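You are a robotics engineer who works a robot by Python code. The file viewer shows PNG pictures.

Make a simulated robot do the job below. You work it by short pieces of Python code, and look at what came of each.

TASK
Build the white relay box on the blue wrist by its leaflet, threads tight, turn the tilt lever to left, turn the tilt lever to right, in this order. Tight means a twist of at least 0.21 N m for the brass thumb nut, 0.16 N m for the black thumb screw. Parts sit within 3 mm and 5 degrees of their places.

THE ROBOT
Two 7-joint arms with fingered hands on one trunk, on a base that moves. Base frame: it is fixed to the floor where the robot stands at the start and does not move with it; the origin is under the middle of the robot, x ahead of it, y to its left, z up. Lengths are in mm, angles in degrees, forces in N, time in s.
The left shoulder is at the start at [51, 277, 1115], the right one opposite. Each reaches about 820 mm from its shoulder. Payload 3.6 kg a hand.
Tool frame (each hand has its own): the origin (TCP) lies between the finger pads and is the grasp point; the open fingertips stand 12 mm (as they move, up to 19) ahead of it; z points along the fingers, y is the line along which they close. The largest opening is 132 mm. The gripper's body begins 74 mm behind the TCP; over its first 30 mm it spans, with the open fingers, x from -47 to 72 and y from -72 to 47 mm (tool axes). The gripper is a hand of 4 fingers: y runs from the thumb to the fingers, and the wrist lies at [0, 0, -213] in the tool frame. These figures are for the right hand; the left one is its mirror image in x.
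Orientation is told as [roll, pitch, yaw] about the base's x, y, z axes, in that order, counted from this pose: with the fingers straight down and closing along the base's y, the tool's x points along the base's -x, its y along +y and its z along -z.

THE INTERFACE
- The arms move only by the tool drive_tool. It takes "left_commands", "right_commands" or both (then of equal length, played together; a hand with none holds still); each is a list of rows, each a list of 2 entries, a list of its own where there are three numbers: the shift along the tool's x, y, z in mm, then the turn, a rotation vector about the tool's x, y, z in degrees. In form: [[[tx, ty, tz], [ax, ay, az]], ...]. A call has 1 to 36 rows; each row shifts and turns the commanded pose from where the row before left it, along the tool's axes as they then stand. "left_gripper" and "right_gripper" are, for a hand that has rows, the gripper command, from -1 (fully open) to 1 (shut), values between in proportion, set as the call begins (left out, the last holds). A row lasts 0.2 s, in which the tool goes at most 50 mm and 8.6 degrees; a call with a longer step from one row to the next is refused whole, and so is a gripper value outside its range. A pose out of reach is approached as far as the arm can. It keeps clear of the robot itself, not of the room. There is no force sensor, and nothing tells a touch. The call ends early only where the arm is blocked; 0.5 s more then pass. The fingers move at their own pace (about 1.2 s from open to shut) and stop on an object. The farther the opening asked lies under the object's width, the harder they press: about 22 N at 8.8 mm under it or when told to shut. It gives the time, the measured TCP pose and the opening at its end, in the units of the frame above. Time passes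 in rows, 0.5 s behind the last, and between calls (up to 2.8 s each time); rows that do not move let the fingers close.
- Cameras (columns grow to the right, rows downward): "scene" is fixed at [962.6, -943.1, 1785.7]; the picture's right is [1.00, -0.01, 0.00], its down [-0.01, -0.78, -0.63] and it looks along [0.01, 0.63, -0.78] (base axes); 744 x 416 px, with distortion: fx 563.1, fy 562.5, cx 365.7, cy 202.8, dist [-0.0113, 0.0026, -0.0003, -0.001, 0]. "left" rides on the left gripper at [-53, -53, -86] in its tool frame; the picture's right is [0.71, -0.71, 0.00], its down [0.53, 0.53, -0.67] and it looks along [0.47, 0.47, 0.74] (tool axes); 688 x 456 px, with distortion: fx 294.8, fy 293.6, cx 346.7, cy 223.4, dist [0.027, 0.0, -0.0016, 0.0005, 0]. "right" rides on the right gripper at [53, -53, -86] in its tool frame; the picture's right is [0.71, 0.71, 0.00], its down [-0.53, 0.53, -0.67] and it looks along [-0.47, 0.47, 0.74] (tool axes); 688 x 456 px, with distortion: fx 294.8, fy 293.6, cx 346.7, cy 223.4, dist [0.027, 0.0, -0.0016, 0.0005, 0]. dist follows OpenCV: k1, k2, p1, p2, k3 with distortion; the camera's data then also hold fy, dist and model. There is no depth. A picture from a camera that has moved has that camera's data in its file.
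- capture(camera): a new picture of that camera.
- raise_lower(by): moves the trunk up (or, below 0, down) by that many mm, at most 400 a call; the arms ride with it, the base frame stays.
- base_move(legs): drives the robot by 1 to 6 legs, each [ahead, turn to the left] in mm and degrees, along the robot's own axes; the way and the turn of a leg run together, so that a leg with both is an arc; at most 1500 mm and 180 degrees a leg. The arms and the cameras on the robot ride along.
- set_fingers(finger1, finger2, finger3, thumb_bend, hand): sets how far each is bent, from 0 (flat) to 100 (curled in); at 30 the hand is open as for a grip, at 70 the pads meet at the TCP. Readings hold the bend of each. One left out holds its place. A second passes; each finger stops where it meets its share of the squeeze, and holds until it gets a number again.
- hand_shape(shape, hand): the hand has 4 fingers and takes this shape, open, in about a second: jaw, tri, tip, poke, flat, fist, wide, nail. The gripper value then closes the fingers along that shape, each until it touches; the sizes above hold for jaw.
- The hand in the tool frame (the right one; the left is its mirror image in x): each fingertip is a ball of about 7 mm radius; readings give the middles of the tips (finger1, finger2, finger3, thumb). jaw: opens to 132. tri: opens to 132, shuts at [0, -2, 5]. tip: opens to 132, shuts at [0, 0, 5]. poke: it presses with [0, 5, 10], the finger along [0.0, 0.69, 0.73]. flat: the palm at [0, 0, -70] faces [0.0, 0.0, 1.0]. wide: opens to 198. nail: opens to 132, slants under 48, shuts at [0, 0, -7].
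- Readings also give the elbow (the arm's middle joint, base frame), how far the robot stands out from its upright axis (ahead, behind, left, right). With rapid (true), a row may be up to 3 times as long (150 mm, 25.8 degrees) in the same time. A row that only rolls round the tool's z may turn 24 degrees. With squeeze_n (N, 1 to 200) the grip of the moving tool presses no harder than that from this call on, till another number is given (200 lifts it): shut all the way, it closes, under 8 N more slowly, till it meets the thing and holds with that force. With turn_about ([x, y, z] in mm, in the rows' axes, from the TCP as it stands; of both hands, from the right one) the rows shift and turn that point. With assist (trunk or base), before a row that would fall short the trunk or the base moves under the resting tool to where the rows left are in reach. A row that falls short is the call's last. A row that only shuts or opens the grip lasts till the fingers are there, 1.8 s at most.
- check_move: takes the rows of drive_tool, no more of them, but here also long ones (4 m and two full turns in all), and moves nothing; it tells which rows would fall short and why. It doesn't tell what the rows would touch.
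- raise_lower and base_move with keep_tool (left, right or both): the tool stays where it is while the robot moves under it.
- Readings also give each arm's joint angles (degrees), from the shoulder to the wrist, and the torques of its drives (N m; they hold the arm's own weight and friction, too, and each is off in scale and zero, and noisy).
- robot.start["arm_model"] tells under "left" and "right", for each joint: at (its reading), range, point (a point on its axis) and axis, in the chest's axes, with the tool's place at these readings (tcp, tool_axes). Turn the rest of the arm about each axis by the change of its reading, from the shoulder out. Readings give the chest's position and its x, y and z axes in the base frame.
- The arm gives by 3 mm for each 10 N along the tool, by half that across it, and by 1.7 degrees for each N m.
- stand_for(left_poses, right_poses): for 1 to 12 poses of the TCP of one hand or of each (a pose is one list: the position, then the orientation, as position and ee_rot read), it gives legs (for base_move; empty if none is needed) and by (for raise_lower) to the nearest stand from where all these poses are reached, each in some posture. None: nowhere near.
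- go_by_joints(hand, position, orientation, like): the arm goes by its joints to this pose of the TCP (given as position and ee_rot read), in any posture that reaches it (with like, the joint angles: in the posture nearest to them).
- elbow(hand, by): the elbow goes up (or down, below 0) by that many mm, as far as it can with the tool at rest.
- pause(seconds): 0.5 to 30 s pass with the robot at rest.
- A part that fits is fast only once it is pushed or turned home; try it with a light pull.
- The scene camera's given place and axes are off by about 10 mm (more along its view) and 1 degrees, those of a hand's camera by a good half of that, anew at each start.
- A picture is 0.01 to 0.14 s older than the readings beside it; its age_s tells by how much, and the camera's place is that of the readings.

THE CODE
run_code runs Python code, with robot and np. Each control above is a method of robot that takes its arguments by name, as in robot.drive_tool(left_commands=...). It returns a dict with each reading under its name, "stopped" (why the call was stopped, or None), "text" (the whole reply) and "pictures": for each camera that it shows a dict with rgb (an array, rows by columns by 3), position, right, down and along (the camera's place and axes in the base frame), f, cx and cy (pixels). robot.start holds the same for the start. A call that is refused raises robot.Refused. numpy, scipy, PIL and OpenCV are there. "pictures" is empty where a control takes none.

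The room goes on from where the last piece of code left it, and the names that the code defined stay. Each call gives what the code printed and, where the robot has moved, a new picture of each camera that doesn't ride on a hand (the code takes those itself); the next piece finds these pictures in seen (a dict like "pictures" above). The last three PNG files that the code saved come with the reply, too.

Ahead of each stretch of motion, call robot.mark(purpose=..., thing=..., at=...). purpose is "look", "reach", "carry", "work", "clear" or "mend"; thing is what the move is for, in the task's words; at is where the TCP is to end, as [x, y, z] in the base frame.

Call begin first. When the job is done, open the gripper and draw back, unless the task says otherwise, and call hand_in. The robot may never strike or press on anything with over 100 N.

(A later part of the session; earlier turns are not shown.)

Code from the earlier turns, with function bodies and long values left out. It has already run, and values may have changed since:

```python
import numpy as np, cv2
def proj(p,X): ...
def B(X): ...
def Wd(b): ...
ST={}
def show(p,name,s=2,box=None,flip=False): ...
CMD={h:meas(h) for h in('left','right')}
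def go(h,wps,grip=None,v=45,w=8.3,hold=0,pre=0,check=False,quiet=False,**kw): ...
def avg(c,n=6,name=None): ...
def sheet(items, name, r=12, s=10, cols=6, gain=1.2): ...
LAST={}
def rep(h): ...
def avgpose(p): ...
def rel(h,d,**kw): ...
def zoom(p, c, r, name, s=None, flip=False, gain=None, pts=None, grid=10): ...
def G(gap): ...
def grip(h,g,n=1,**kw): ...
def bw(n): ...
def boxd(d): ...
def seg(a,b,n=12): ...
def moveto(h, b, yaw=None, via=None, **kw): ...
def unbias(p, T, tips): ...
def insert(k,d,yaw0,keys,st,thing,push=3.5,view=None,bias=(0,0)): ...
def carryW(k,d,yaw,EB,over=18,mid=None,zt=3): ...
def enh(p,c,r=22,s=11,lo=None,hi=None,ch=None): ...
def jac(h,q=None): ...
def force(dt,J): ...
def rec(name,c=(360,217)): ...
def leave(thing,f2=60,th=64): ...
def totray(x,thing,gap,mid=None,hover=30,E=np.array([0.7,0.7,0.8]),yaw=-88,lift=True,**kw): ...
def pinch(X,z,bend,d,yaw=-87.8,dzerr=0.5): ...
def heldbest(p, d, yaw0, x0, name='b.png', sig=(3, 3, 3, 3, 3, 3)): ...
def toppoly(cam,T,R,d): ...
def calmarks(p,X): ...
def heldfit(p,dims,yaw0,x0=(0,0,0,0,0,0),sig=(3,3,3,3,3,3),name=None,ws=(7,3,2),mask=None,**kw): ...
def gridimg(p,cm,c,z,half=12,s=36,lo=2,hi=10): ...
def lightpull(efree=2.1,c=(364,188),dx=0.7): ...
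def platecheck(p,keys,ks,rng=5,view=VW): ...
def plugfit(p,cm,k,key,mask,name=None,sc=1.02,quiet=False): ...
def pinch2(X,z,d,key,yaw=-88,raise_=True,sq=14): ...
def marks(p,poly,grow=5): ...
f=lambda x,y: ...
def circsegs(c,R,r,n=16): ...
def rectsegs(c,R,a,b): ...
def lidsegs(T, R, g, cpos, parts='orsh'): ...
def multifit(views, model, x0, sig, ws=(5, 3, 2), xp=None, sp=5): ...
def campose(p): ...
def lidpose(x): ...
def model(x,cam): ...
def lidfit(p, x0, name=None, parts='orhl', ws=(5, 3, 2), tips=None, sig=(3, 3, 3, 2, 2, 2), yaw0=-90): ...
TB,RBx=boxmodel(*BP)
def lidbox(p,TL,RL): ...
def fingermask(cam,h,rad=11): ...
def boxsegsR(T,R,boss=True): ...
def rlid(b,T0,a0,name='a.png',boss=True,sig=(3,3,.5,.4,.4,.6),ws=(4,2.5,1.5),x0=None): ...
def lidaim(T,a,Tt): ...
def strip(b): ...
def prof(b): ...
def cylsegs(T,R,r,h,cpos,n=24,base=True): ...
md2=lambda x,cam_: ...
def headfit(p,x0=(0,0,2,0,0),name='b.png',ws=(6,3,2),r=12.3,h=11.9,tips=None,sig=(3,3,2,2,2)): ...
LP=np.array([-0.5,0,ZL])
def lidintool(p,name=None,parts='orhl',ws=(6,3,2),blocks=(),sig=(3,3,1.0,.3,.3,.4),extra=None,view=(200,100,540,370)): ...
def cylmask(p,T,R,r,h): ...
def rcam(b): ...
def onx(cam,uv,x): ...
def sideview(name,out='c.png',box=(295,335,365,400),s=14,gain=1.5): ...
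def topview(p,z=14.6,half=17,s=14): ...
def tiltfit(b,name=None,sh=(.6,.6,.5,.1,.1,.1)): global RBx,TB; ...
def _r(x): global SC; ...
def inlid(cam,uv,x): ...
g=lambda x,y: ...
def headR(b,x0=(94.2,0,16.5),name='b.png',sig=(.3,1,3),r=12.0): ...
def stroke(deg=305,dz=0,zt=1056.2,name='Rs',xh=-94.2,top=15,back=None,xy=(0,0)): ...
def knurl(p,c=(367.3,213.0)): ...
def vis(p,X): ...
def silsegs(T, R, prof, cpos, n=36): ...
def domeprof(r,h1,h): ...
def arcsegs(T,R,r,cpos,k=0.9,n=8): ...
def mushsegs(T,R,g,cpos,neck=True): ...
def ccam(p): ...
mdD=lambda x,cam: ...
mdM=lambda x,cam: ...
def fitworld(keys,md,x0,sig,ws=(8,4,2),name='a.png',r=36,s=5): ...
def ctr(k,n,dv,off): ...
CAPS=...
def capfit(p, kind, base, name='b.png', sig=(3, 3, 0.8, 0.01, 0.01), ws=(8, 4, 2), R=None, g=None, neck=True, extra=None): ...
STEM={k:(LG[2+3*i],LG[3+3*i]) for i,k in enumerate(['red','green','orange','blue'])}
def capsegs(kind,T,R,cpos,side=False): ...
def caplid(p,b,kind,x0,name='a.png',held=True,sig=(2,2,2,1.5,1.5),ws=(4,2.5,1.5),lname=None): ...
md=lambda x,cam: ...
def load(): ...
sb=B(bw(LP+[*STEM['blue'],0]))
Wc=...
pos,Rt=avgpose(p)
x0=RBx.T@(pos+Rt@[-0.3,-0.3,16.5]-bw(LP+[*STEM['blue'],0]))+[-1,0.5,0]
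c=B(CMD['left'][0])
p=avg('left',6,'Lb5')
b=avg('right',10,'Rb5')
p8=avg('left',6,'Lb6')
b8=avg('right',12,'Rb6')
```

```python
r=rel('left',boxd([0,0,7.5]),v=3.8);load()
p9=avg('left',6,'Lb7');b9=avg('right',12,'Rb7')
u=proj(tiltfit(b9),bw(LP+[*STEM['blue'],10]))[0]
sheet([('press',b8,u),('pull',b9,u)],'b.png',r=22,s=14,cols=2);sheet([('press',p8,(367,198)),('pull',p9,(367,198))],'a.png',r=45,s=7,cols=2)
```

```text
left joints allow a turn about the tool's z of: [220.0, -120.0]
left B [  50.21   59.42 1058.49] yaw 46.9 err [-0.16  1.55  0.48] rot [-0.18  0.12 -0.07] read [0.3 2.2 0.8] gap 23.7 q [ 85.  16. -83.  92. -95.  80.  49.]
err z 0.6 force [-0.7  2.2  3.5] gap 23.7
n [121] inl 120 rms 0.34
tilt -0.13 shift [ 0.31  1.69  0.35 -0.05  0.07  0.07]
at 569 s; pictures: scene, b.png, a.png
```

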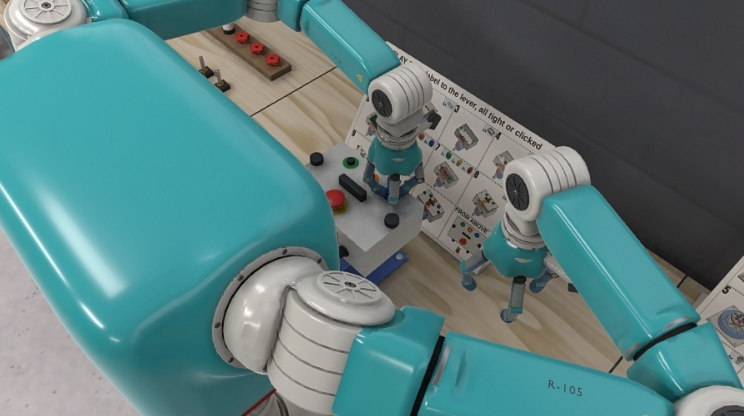

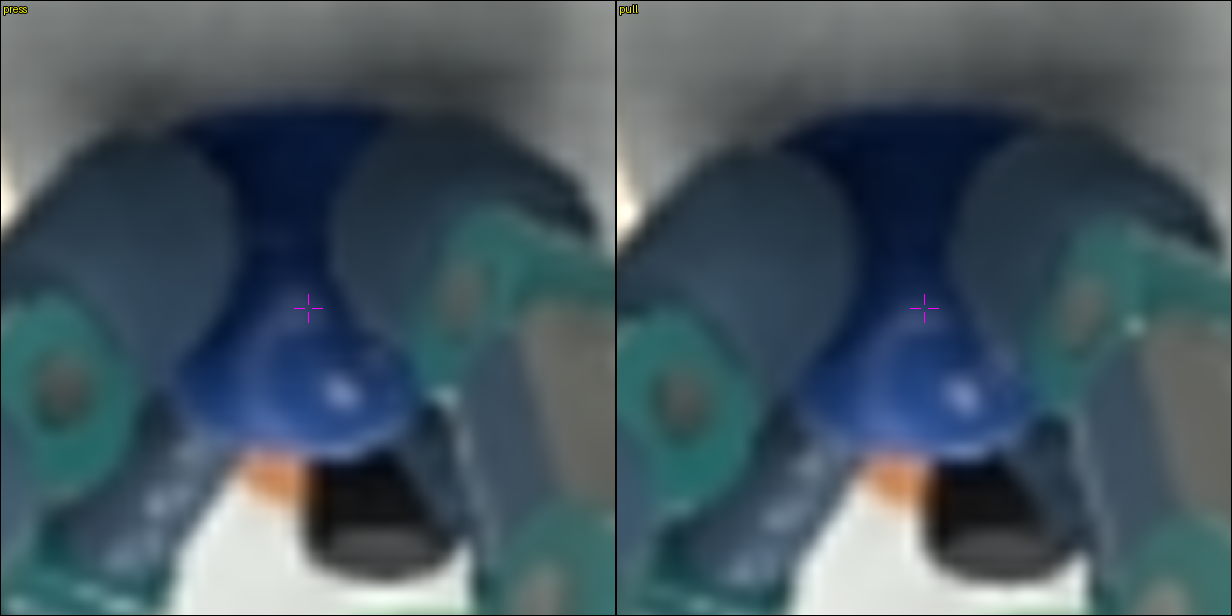

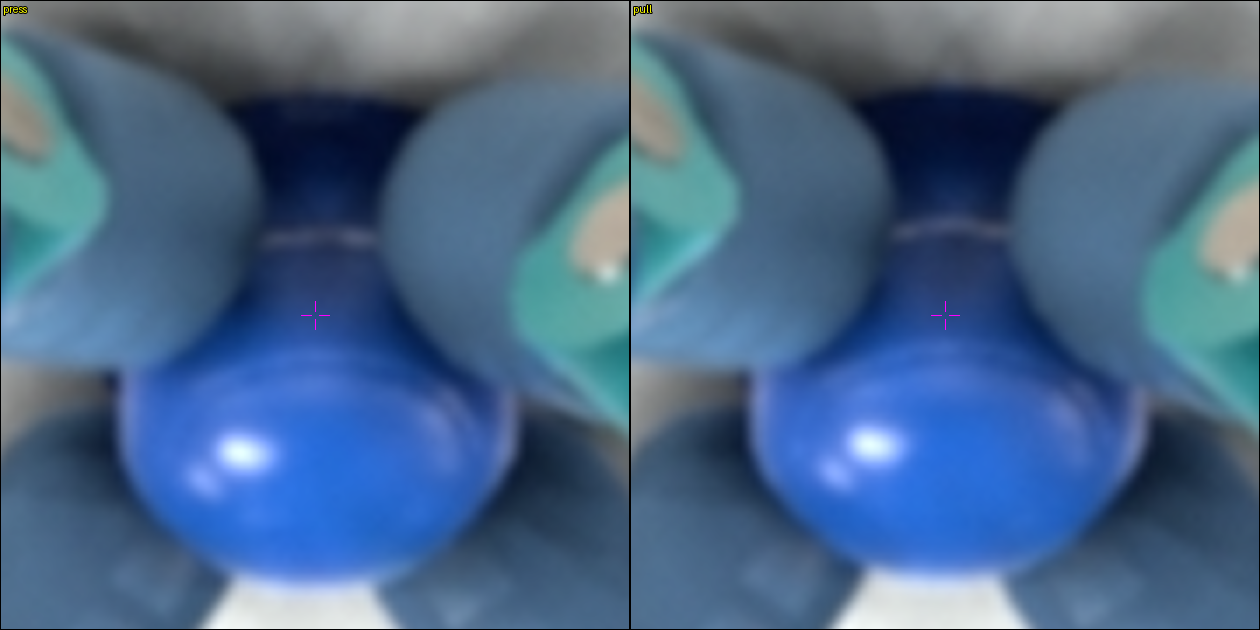

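```python
DONE=['red','blue']
robot.mark(purpose='clear',thing='blue cap',at=[float(v) for v in Wd([46,57,1088]).round(0)])
c=B(CMD['left'][0])
r=go('left',[(c+[0,0,9],None,9),(c+[-4,-1,32],None)],grip=G(36),pre=1)
b=avg('right',12,'Rb8');cR=tiltfit(b);cR0=np.array(cR['position'])
def seatR(b,kind,name='c.png'):
    cR=tiltfit(b);cR0=np.array(cR['position']);s=np.array([*STEM[kind],0.])
    md=lambda x,cam:capsegs(kind,bw(LP+s+x[:3]),RBx,cR0,True)
    x=multifit([(b,lambda x:cR,fingermask(cR,'left',rad=8))],md,[0,0,0.6],[.2,.7,2],(2.5,1.5),sp=1.5);print(kind,'base',x.round(2))
    pts=np.concatenate([proj(cR,seg(a,b_,3)) for a,b_ in md(x,cR)]);zoom(b,(pts.min(0)+pts.max(0))/2,24,name,s=14,pts=pts);return x
seatR(b,'blue')
Wr=[((-130,25,1098),47),((-225,5,1070),47),((-243,-35,985),47),((-244,-57.5,915),47),((-244,-58,886),47,30)]
robot.mark(purpose='reach',thing='orange cap',at=[float(v) for v in Wd([*CAPS['orange'],855]).round(0)])
r=go('left',Wr)
p=avg('left',6,'Lo1');show(p['rgb']*1.2,'a.png',1)
T,Rr,c=capfit(p,'orange',Wd([*CAPS['orange'],839.2]))
```

```text
left joints allow a turn about the tool's z of: [220.0, -120.0]
left B [  47.21   57.65 1091.12] yaw 47.0 err [0.84 0.78 1.11] rot [-0.05 -0.   -0.02] read [0.4 0.5 0.8] gap 36.2 q [ 88.  18. -80.  95. -92.  83.  50.]
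n [162] inl 162 rms 0.32
tilt -0.10 shift [ 0.28  1.72  0.36 -0.06  0.08  0.08]
n [163] inl 163 rms 0.32
tilt -0.11 shift [ 0.27  1.72  0.36 -0.06  0.08  0.08]
n [47] inl 47 rms 0.36
blue base [-0.02 -0.25  0.42]
c.png px = (275,329) + xy/14
left joints allow a turn about the tool's z of: [260.0, -190.0]
left B [-243.93  -55.47  887.43] yaw 46.9 err [0.07 2.53 1.43] rot [-0.03  0.04 -0.08] read [0.1 2.4 2. ] gap 36.2 q [  50.   61.  -96.  126. -133.   64.   44.]
n [68] inl 63 rms 0.21
cap shift [-0.29  0.36  0.09 -0.   -0.  ] in tool [ 0.67 -0.7  48.14] B [-242.99  -55.44  839.29]
b.png px = (306,103) + xy/7
at 575 s; pictures: scene, c.png, a.png, b.png
```

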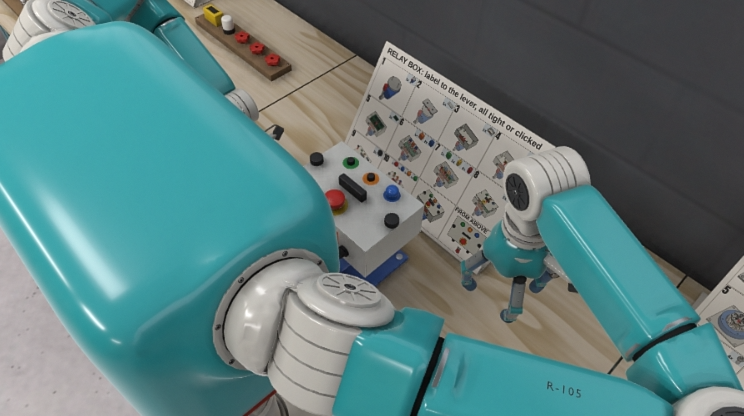

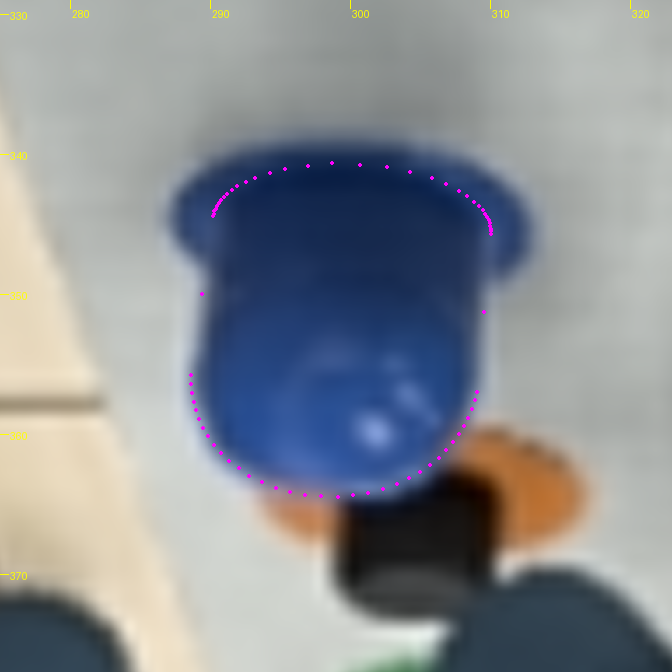

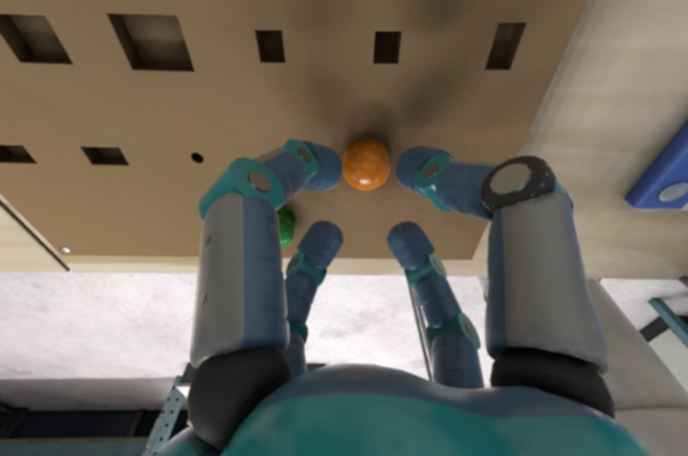

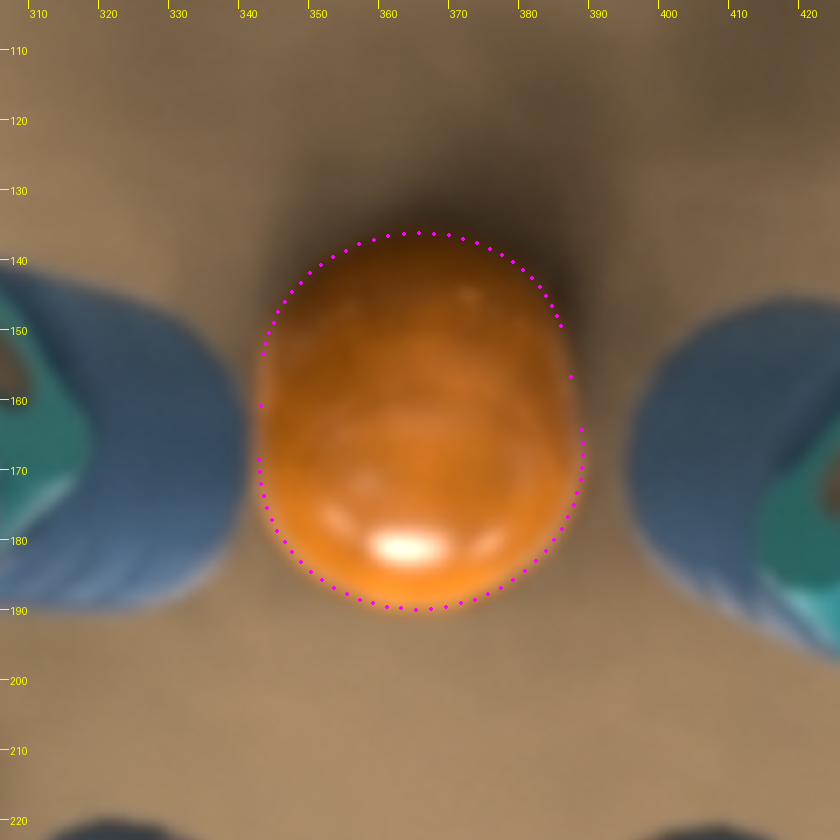

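```python
r=moveto('left',[c[0]-0.4,c[1],854.9],47,via=12,v=22)
p=avg('left',6,'Lo2');T,Rr,c2=capfit(p,'orange',Wd([c[0],c[1],839.2]),ws=(6,3,2))
```

```text
left joints allow a turn about the tool's z of: [260.0, -190.0]
left B [-242.3   -56.39  854.62] yaw 46.9 err [1.17 1.58 1.15] rot [-0.12  0.08 -0.19] read [2.2 0.6 2.1] gap 36.2 q [  47.   57.  -97.  120. -136.   62.   43.]
n [88] inl 87 rms 0.36
cap shift [ 0.83  0.16  1.12  0.   -0.  ] in tool [-0.67 -0.92 14.3 ] B [-242.17  -55.28  840.32]
b.png px = (308,143) + xy/7
at 576 s; pictures: scene, b.png
```

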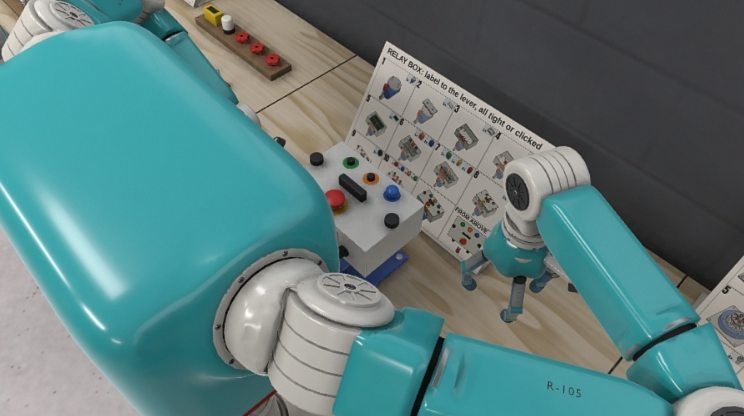

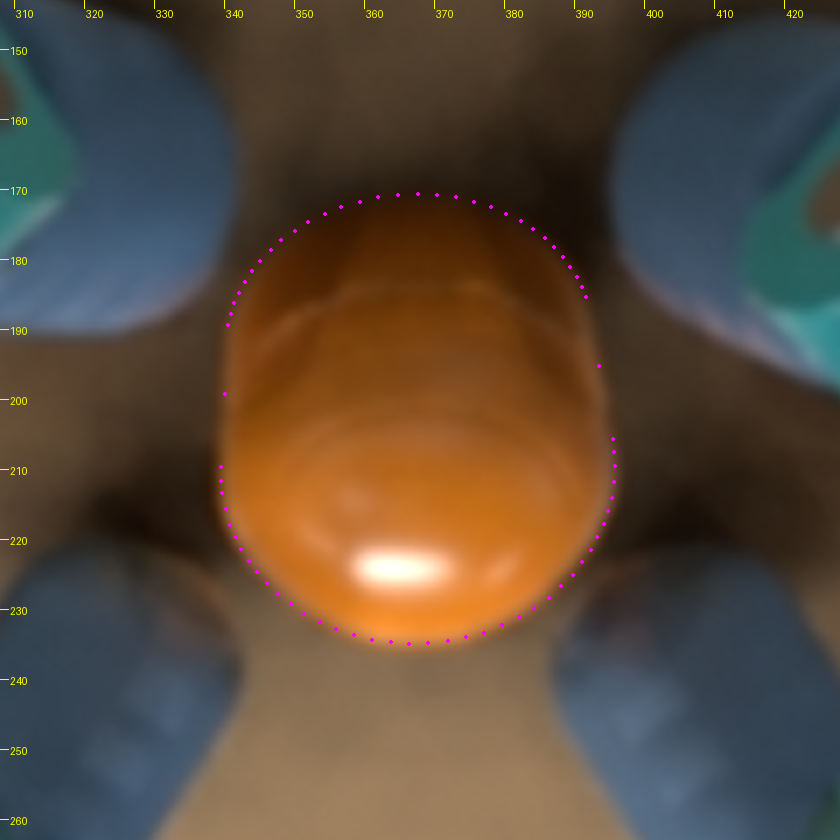

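```python
grip('left',G(14.5),squeeze_n=12)
p=avg('left',6,'Lo3');gap=ST['left_finger_gap'];assert 20<gap<26,gap
tiltfit(avg('right',8))
sb=B(bw(LP+[*STEM['orange'],0]));print(sb)
c=B(CMD['left'][0])
Wc=[(c+[0,0,20],47,10),((-243,-55,915),47),((-241,-35,985),47),((-222,5,1070),47),((-130,30,1098),47),((-30,52,1096),47),((sb[0]+0.8,sb[1]-1.5,1071.5),47,25)]
robot.mark(purpose='carry',thing='orange cap',at=[float(v) for v in Wd([sb[0],sb[1],1057]).round(0)])
r=go('left',Wc);print(ST['left_fingertips'],ST['left_joint torques'])
p=avg('left',6,'Lo4');show(p['rgb']*1.2,'b.png',2)
b=avg('right',10,'Ro4')
pos,Rt=avgpose(p);x0=RBx.T@(pos+Rt@[-0.3,-0.3,16.5]-bw(LP+[*STEM['orange'],0]))+[-1.7,0,0];print(x0)
xc=caplid(p,b,'orange',[*x0,0,0],ws=(6,3,1.5))
```

```text
left t 576.7 gap 23.1 [65.0, 66.0, 65.0, 63.0] [[-15.9, -0.3, 4.0], [0.6, 15.1, 3.9], [15.8, 0.1, 4.4], [-0.4, -15.4, 4.3]]
n [171] inl 171 rms 0.30
tilt -0.14 shift [ 0.11  1.64  0.27 -0.06  0.07  0.08]
[  -3.02   57.48 1040.6 ]
left joints allow a turn about the tool's z of: [220.0, -120.0]
left B [  -2.69   58.39 1073.75] yaw 46.9 err [-0.48  2.42  2.25] rot [-0.08  0.07 -0.1 ] read [-0.7  1.5  2.7] gap 23.5 q [ 85.  27. -82. 103. -94.  81.  49.]
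[[-15.5, 0.1, 3.9], [0.6, 15.1, 3.9], [14.9, -0.5, 4.8], [0.5, -14.2, 3.4]] [11.57, 4.97, 8.86, 1.45, 0.01, 0.04, -0.09]
[-1.33  1.31 16.65]
n [152] inl 152 rms 0.32
tilt -0.27 shift [ 0.35  1.78  0.35 -0.05  0.07  0.05]
n [67] inl 59 rms 0.24
lid shift [ 1.63 -1.15  0.29  0.04 -0.06 -0.1 ] hand in lid [-0.81 46.08 32.84]
n [13, 26] inl 37 rms 0.37
cap base over stem [-1.09  1.6  16.48  0.26 -0.49]  TCP over stem [-0.81  2.08 32.84]
at 581 s; pictures: scene, b.png, a.png
```

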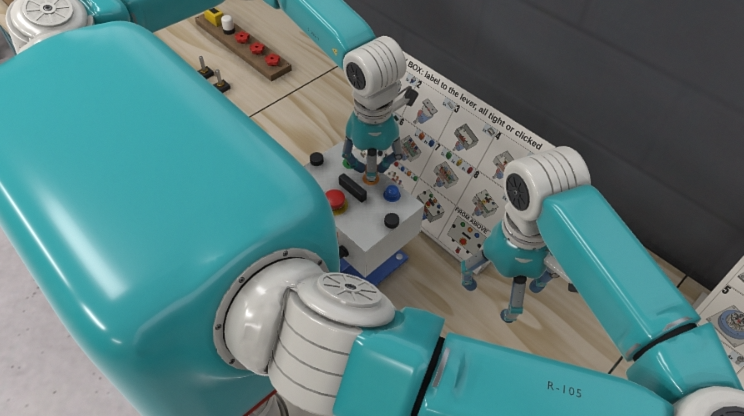

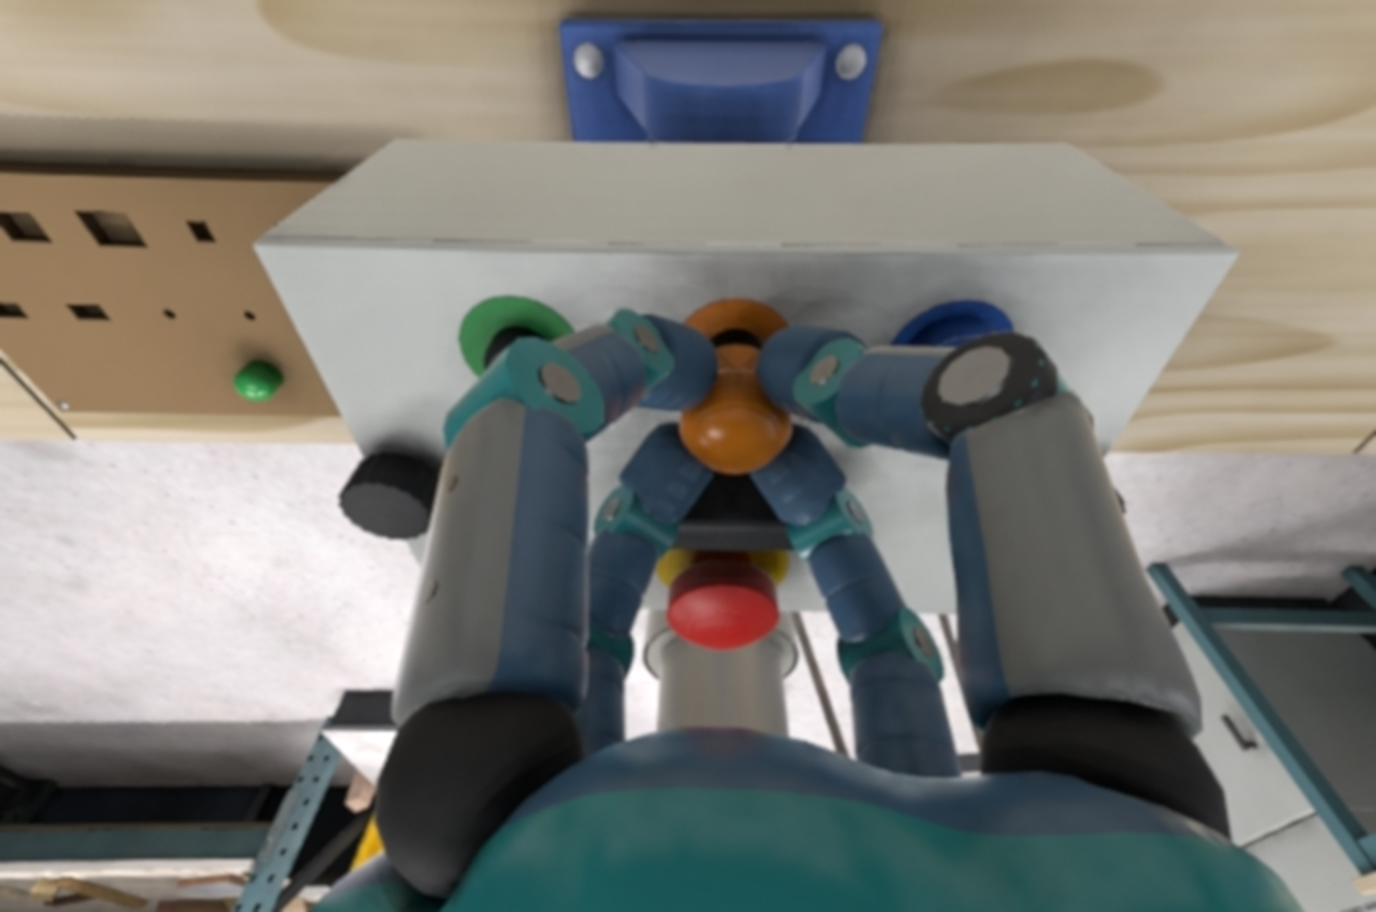

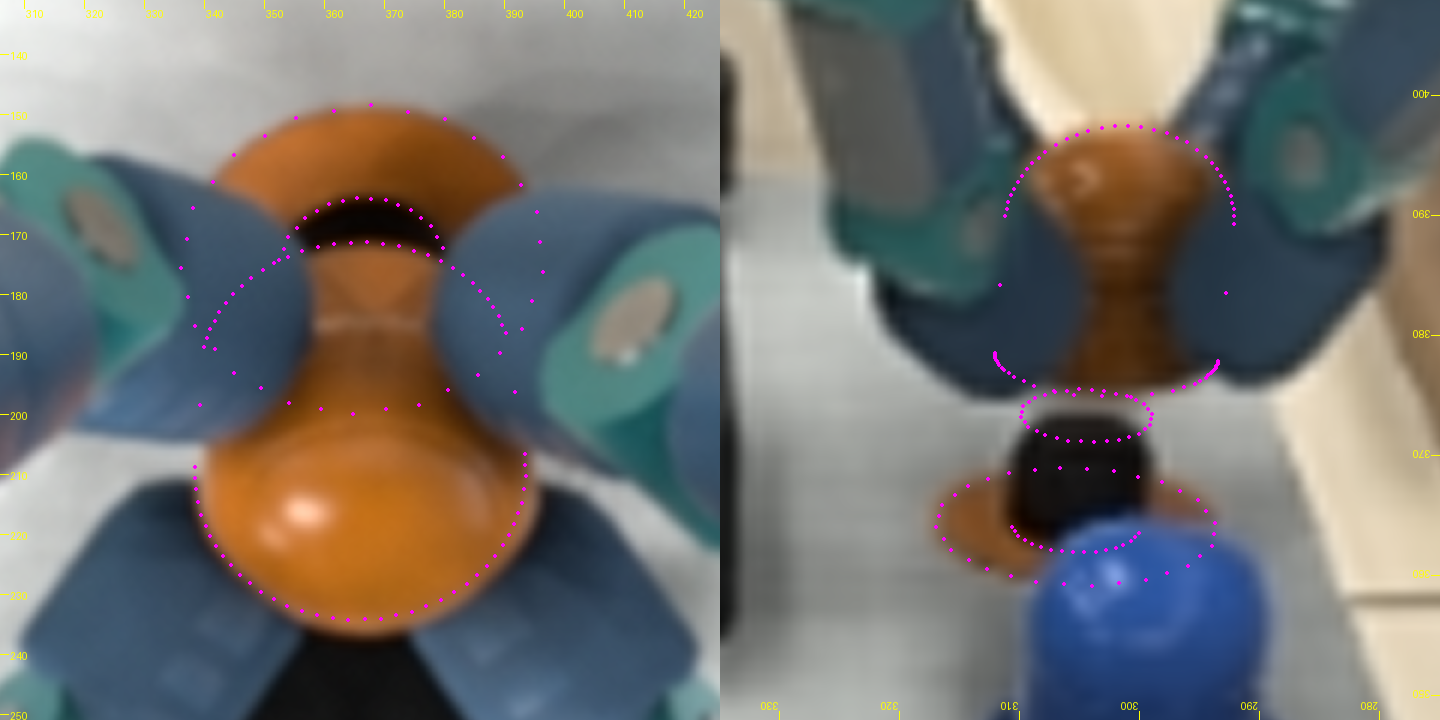

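```python
t0=np.array(ST['left_joint torques']);c=B(CMD['left'][0])
r=go('left',[(c+boxd([0.5,-1.1,-6.5]),None,4),(c+boxd([0.5,-1.1,-12]),None,2)]);load()
p=avg('left',6,'Lo5');b=avg('right',10,'Ro5');xc=caplid(p,b,'orange',[0,0,4.6,0,0],ws=(4,2.5,1.5))
```

```text
left joints allow a turn about the tool's z of: [220.0, -120.0]
left B [  -2.01   57.5  1060.37] yaw 46.9 err [-0.38  2.6   0.87] rot [-0.1   0.   -0.12] read [0.2 2.1 1.3] gap 23.5 q [ 84.  26. -83. 102. -95.  80.  49.]
err z 1.1 force [-0.8 -0.5 -2.7] gap 23.5
n [135] inl 135 rms 0.35
tilt -0.06 shift [ 0.26  1.59  0.39 -0.06  0.08  0.07]
n [59] inl 49 rms 0.31
lid shift [ 1.59 -1.02 -0.65 -0.09 -0.24 -0.12] hand in lid [-0.78 44.98 20.49]
n [11, 21] inl 31 rms 0.42
cap base over stem [-0.32  0.29  4.39 -0.12 -0.26]  TCP over stem [-0.78  0.98 20.49]
at 582 s; pictures: scene, a.png
```

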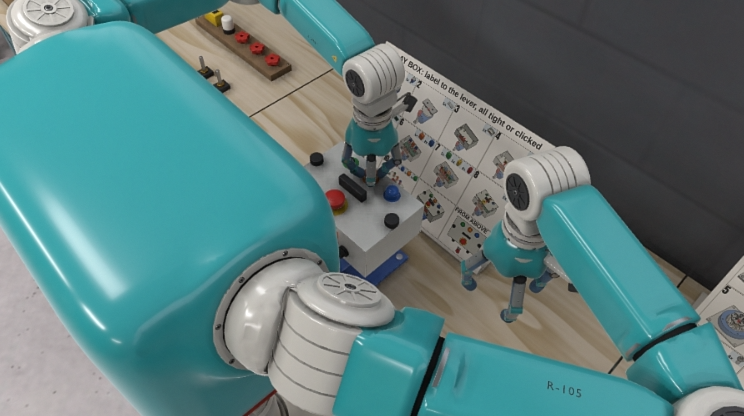

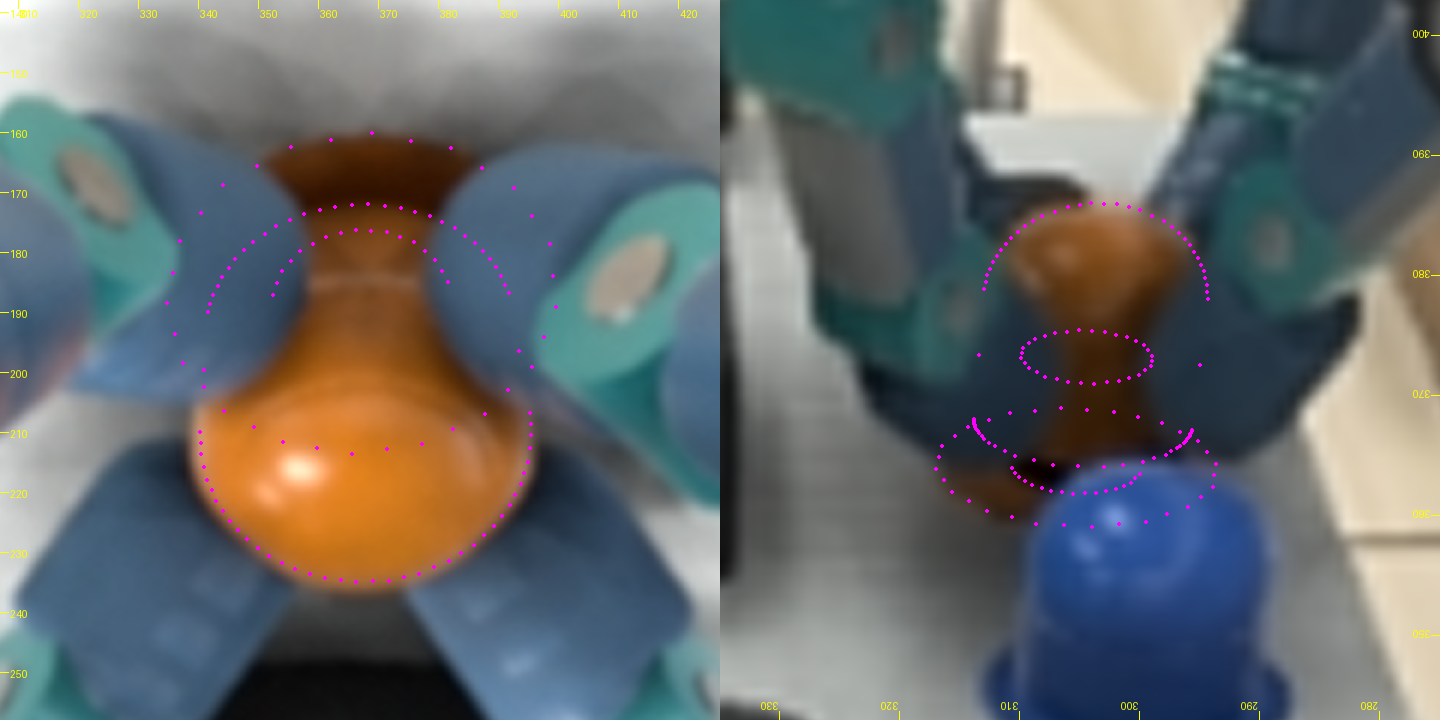

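```python
robot.mark(purpose='work',thing='orange cap',at=[float(v) for v in Wd([sb[0],sb[1],1057]).round(0)])
r=rel('left',boxd([0.4,0,-9.4]),v=2.0);load();print(ST['left_fingertips'])
p8=avg('left',6,'Lo6');b8=avg('right',12,'Ro6');xc=caplid(p8,b8,'orange',[0,0,0.6,0,0],ws=(2,1.5))
```

```text
left joints allow a turn about the tool's z of: [220.0, -120.0]
left B [  -1.37   57.8  1055.47] yaw 46.9 err [-0.16  2.89  5.37] rot [ 0.1  -0.05 -0.06] read [-0.2  2.6  5. ] gap 23.4 q [ 84.  26. -84. 102. -96.  79.  49.]
err z 5.2 force [  0.8   1.1 -12.4] gap 23.4
[[-15.5, 0.1, 3.9], [0.2, 14.6, 2.8], [16.5, 0.0, 4.2], [0.5, -14.2, 3.4]]
n [122] inl 122 rms 0.35
tilt -0.15 shift [ 0.23  1.53  0.38 -0.06  0.07  0.11]
n [54] inl 44 rms 0.33
lid shift [ 1.61 -0.62 -0.8  -0.08 -0.2   0.05] hand in lid [ 0.2  44.87 15.73]
n [18, 13] inl 31 rms 0.37
cap base over stem [ 0.05  0.55  1.06 -0.09  0.3 ]  TCP over stem [ 0.2   0.87 15.73]
at 583 s; pictures: scene, a.png
```

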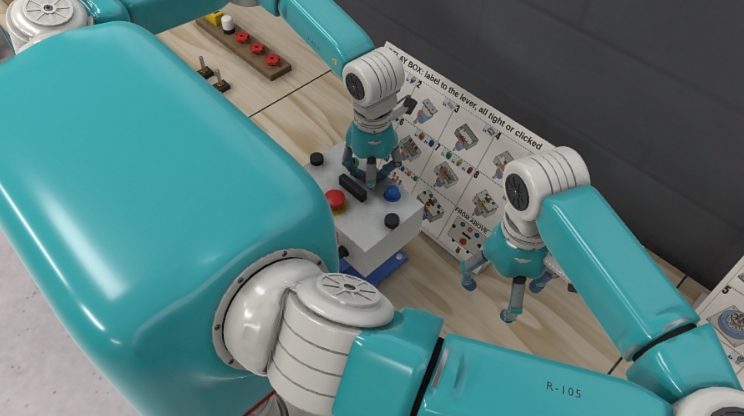

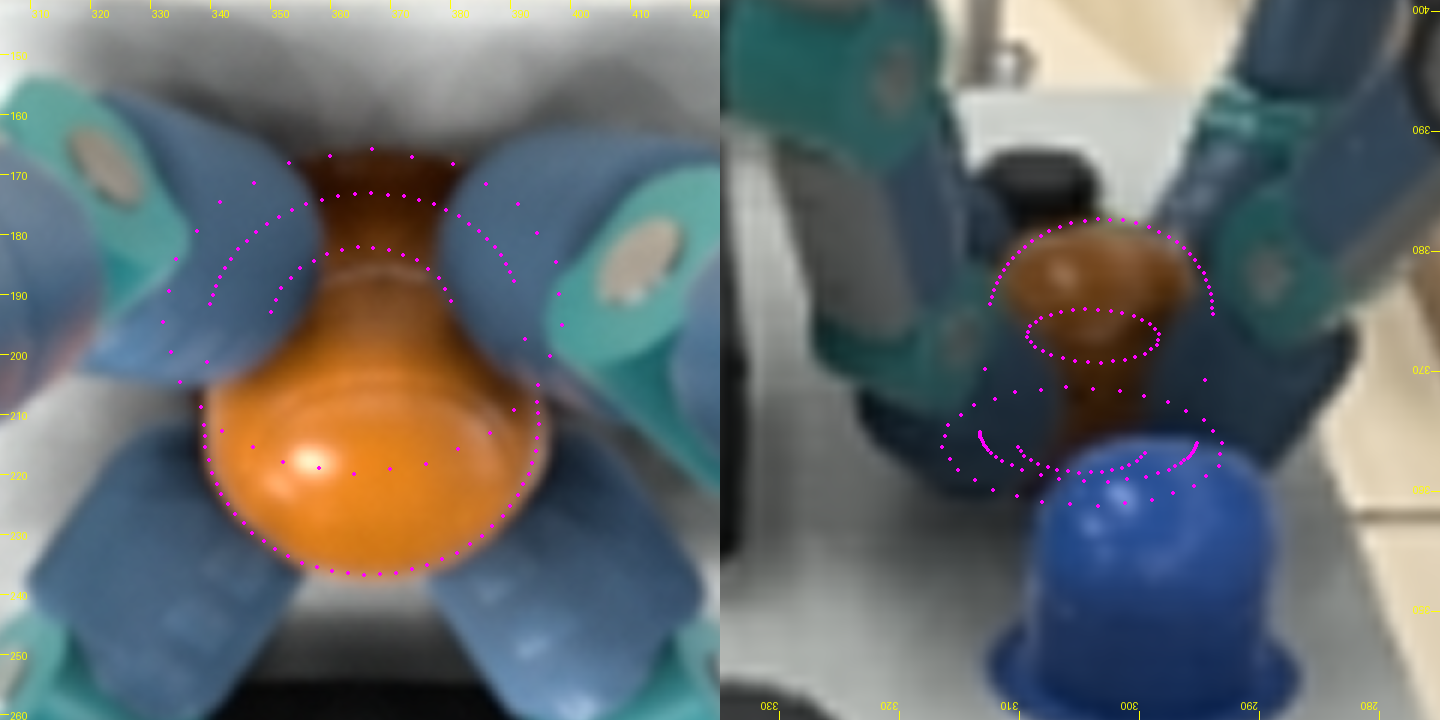

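```python
r=rel('left',boxd([0,0,6.9]),v=3.5);load()
p9=avg('left',6,'Lo7');b9=avg('right',12,'Ro7')
u=proj(tiltfit(b9),bw(LP+[*STEM['orange'],10]))[0]
sheet([('press',b8,u),('pull',b9,u)],'b.png',r=22,s=14,cols=2);sheet([('press',p8,(367,198)),('pull',p9,(367,198))],'a.png',r=45,s=7,cols=2)
```

```text
left joints allow a turn about the tool's z of: [220.0, -120.0]
left B [  -1.33   57.49 1056.66] yaw 47.0 err [-0.1   2.58 -0.34] rot [-0.01 -0.01 -0.04] read [0.4 2.3 0.2] gap 23.1 q [ 84.  26. -83. 102. -96.  80.  49.]
err z -0.1 force [-0.6 -1.6  1.5] gap 23.1
n [136] inl 136 rms 0.36
tilt -0.05 shift [ 0.48  1.91  0.26 -0.06  0.05  0.02]
at 584 s; pictures: scene, b.png, a.png
```

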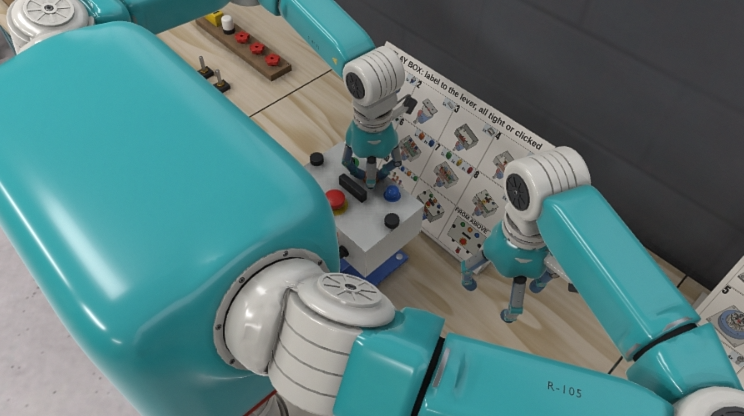

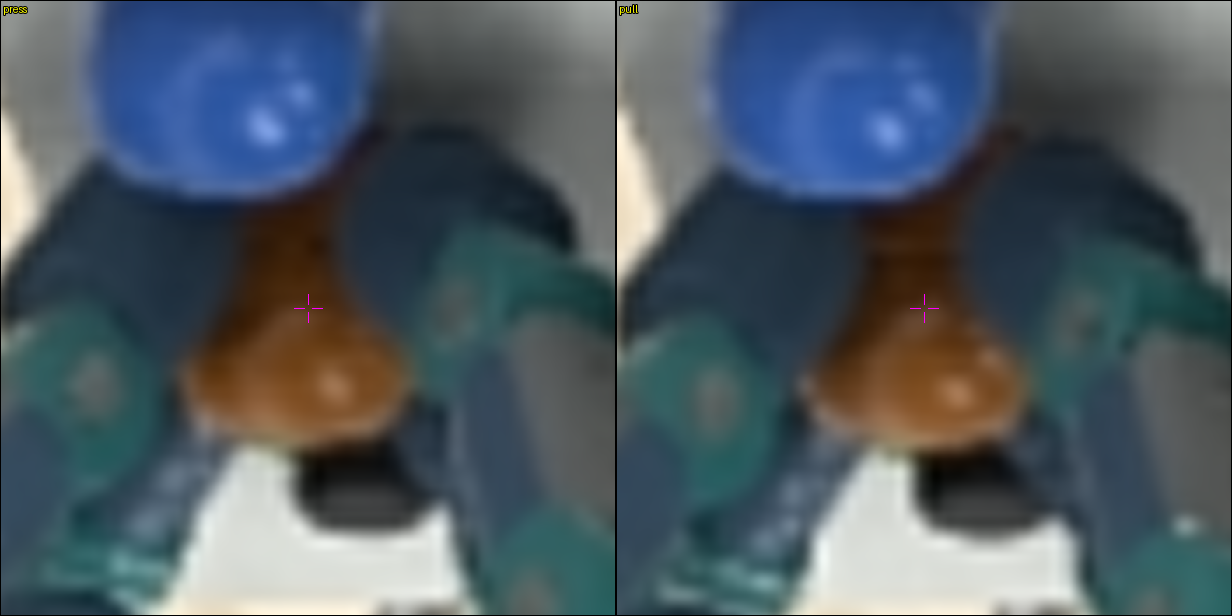

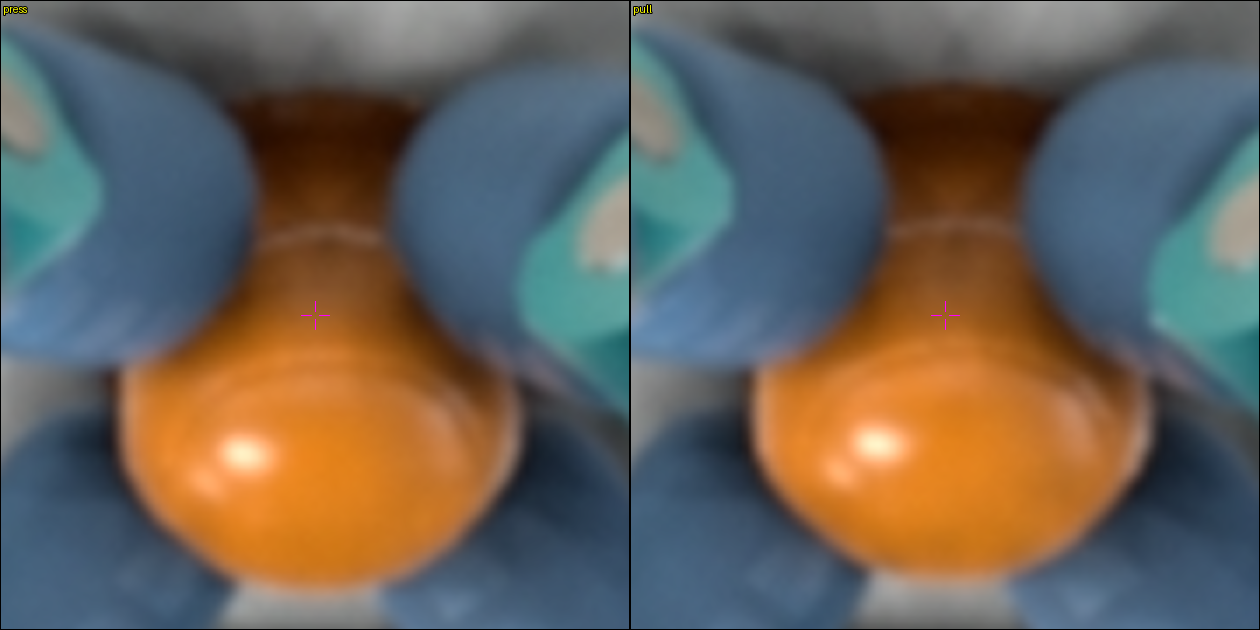

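```python
robot.mark(purpose='clear',thing='orange cap',at=[float(v) for v in Wd([-8,55,1088]).round(0)])
z0=avgpose(LAST['left'])[0][2]
grip('left',G(36));rep('left');load();print('rise',avgpose(LAST['left'])[0][2]-z0)
```

```text
left t 585.3 gap 35.1 [59.0, 60.0, 60.0, 60.0] [[-25.5, 0.1, 5.2], [-0.4, 24.2, 4.9], [25.1, -0.3, 5.4], [0.3, -24.5, 4.9]]
left B [  -1.7    57.42 1058.27] yaw 46.9 err [-0.47  2.52  1.27] rot [-0.02  0.04 -0.07] read [0.3 1.8 1.9] gap 35.1 q [ 84.  26. -83. 102. -96.  80.  49.]
err z 1.6 force [ 0.  -0.5 -1. ] gap 35.1
rise 1.609405715214507
at 585 s; pictures: scene
```

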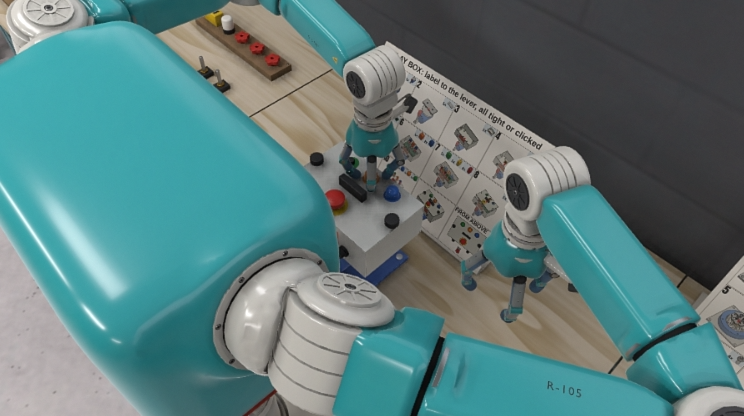

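```python
DONE=['red','blue','orange']
c=B(CMD['left'][0])
robot.mark(purpose='reach',thing='green cap',at=[float(v) for v in Wd([*CAPS['green'],855]).round(0)])
Wr=[(c+[0,0,12],None,12),(c+[-8,-1,35],None),((-130,30,1098),47),((-230,5,1070),47),((-280,-65,975),47),((-295.3,-104.5,915),47),((-295.3,-105,886),47,30)]
r=go('left',Wr)
b=avg('right',12,'Ro8');seatR(b,'orange')
p=avg('left',6,'Lg1');show(p['rgb']*1.2,'a.png',1)
T,Rr,c=capfit(p,'green',Wd([*CAPS['green'],839.3]))
```

```text
left joints allow a turn about the tool's z of: [250.0, -200.0]
left B [-295.41 -103.68  886.69] yaw 46.9 err [-0.11  1.32  0.69] rot [-0.11  0.05 -0.07] read [-0.1  0.8  0.6] gap 36.3 q [  43.   71.  -98.  132. -141.   60.   42.]
n [163] inl 163 rms 0.35
tilt -0.02 shift [ 0.33  1.89  0.26 -0.06  0.07  0.03]
n [69] inl 69 rms 0.36
orange base [-0.01 -0.18  0.9 ]
c.png px = (280,348) + xy/14
n [75] inl 58 rms 0.35
cap shift [ 0.44  0.03 -2.54 -0.   -0.  ] in tool [ 0.49 -1.82 49.93] B [-293.86 -102.77  836.76]
b.png px = (307,100) + xy/7
at 589 s; pictures: scene, c.png, a.png, b.png
```

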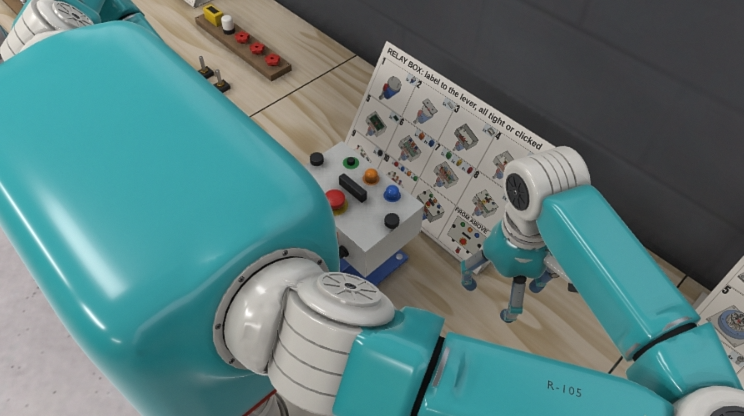

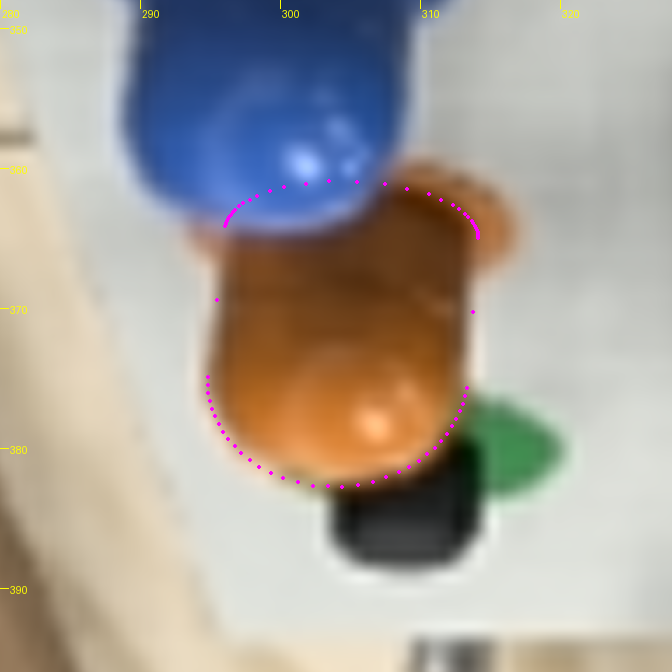

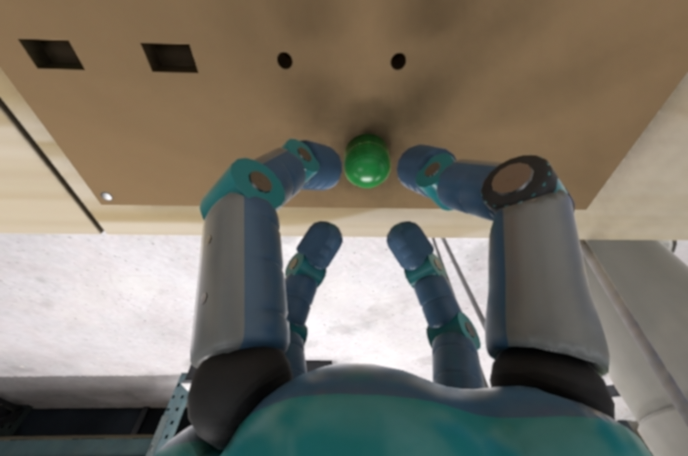

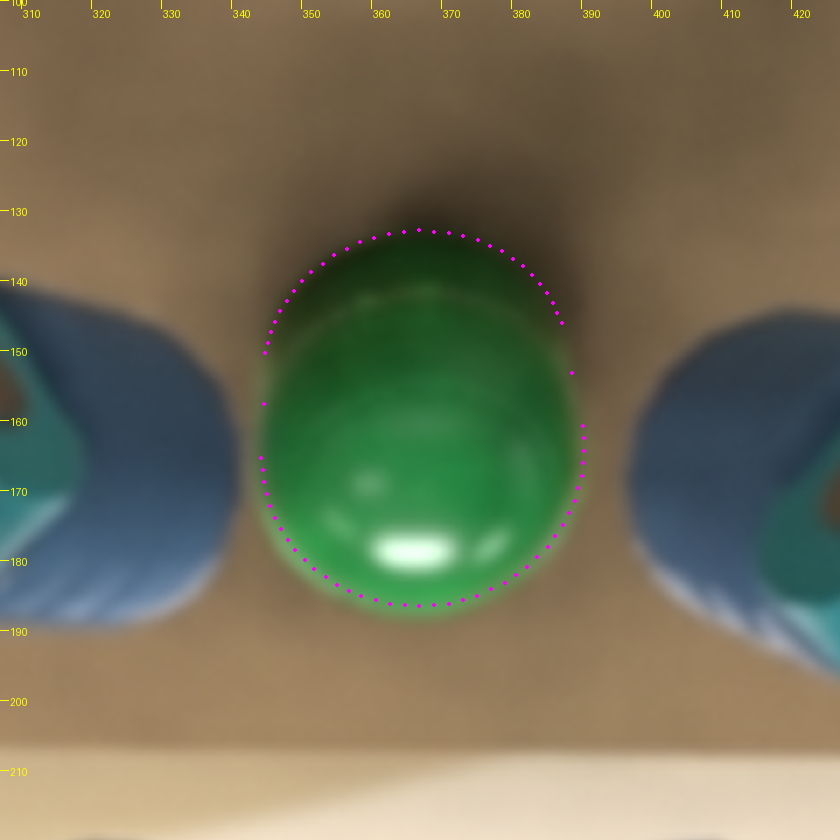

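```python
r=moveto('left',[-294.2,-102.0,854.8],47,via=12,v=22)
p=avg('left',6,'Lg2');T,Rr,c2=capfit(p,'green',Wd([-293.9,-101.8,839.8]),ws=(6,3,2),sig=(3,3,.3,.01,.01))
```

```text
left joints allow a turn about the tool's z of: [260.0, -200.0]
left B [-293.27 -102.29  854.51] yaw 46.9 err [0.82 1.03 0.41] rot [-0.16  0.13 -0.15] read [ 0.5 -0.4  1.1] gap 36.3 q [  40.   67.  -98.  126. -143.   58.   42.]
n [72] inl 64 rms 0.37
cap shift [ 0.2  -0.83  0.1  -0.   -0.  ] in tool [-0.08  0.52 14.62] B [-293.7  -102.63  839.9 ]
b.png px = (306,145) + xy/7
at 589 s; pictures: scene, b.png
```

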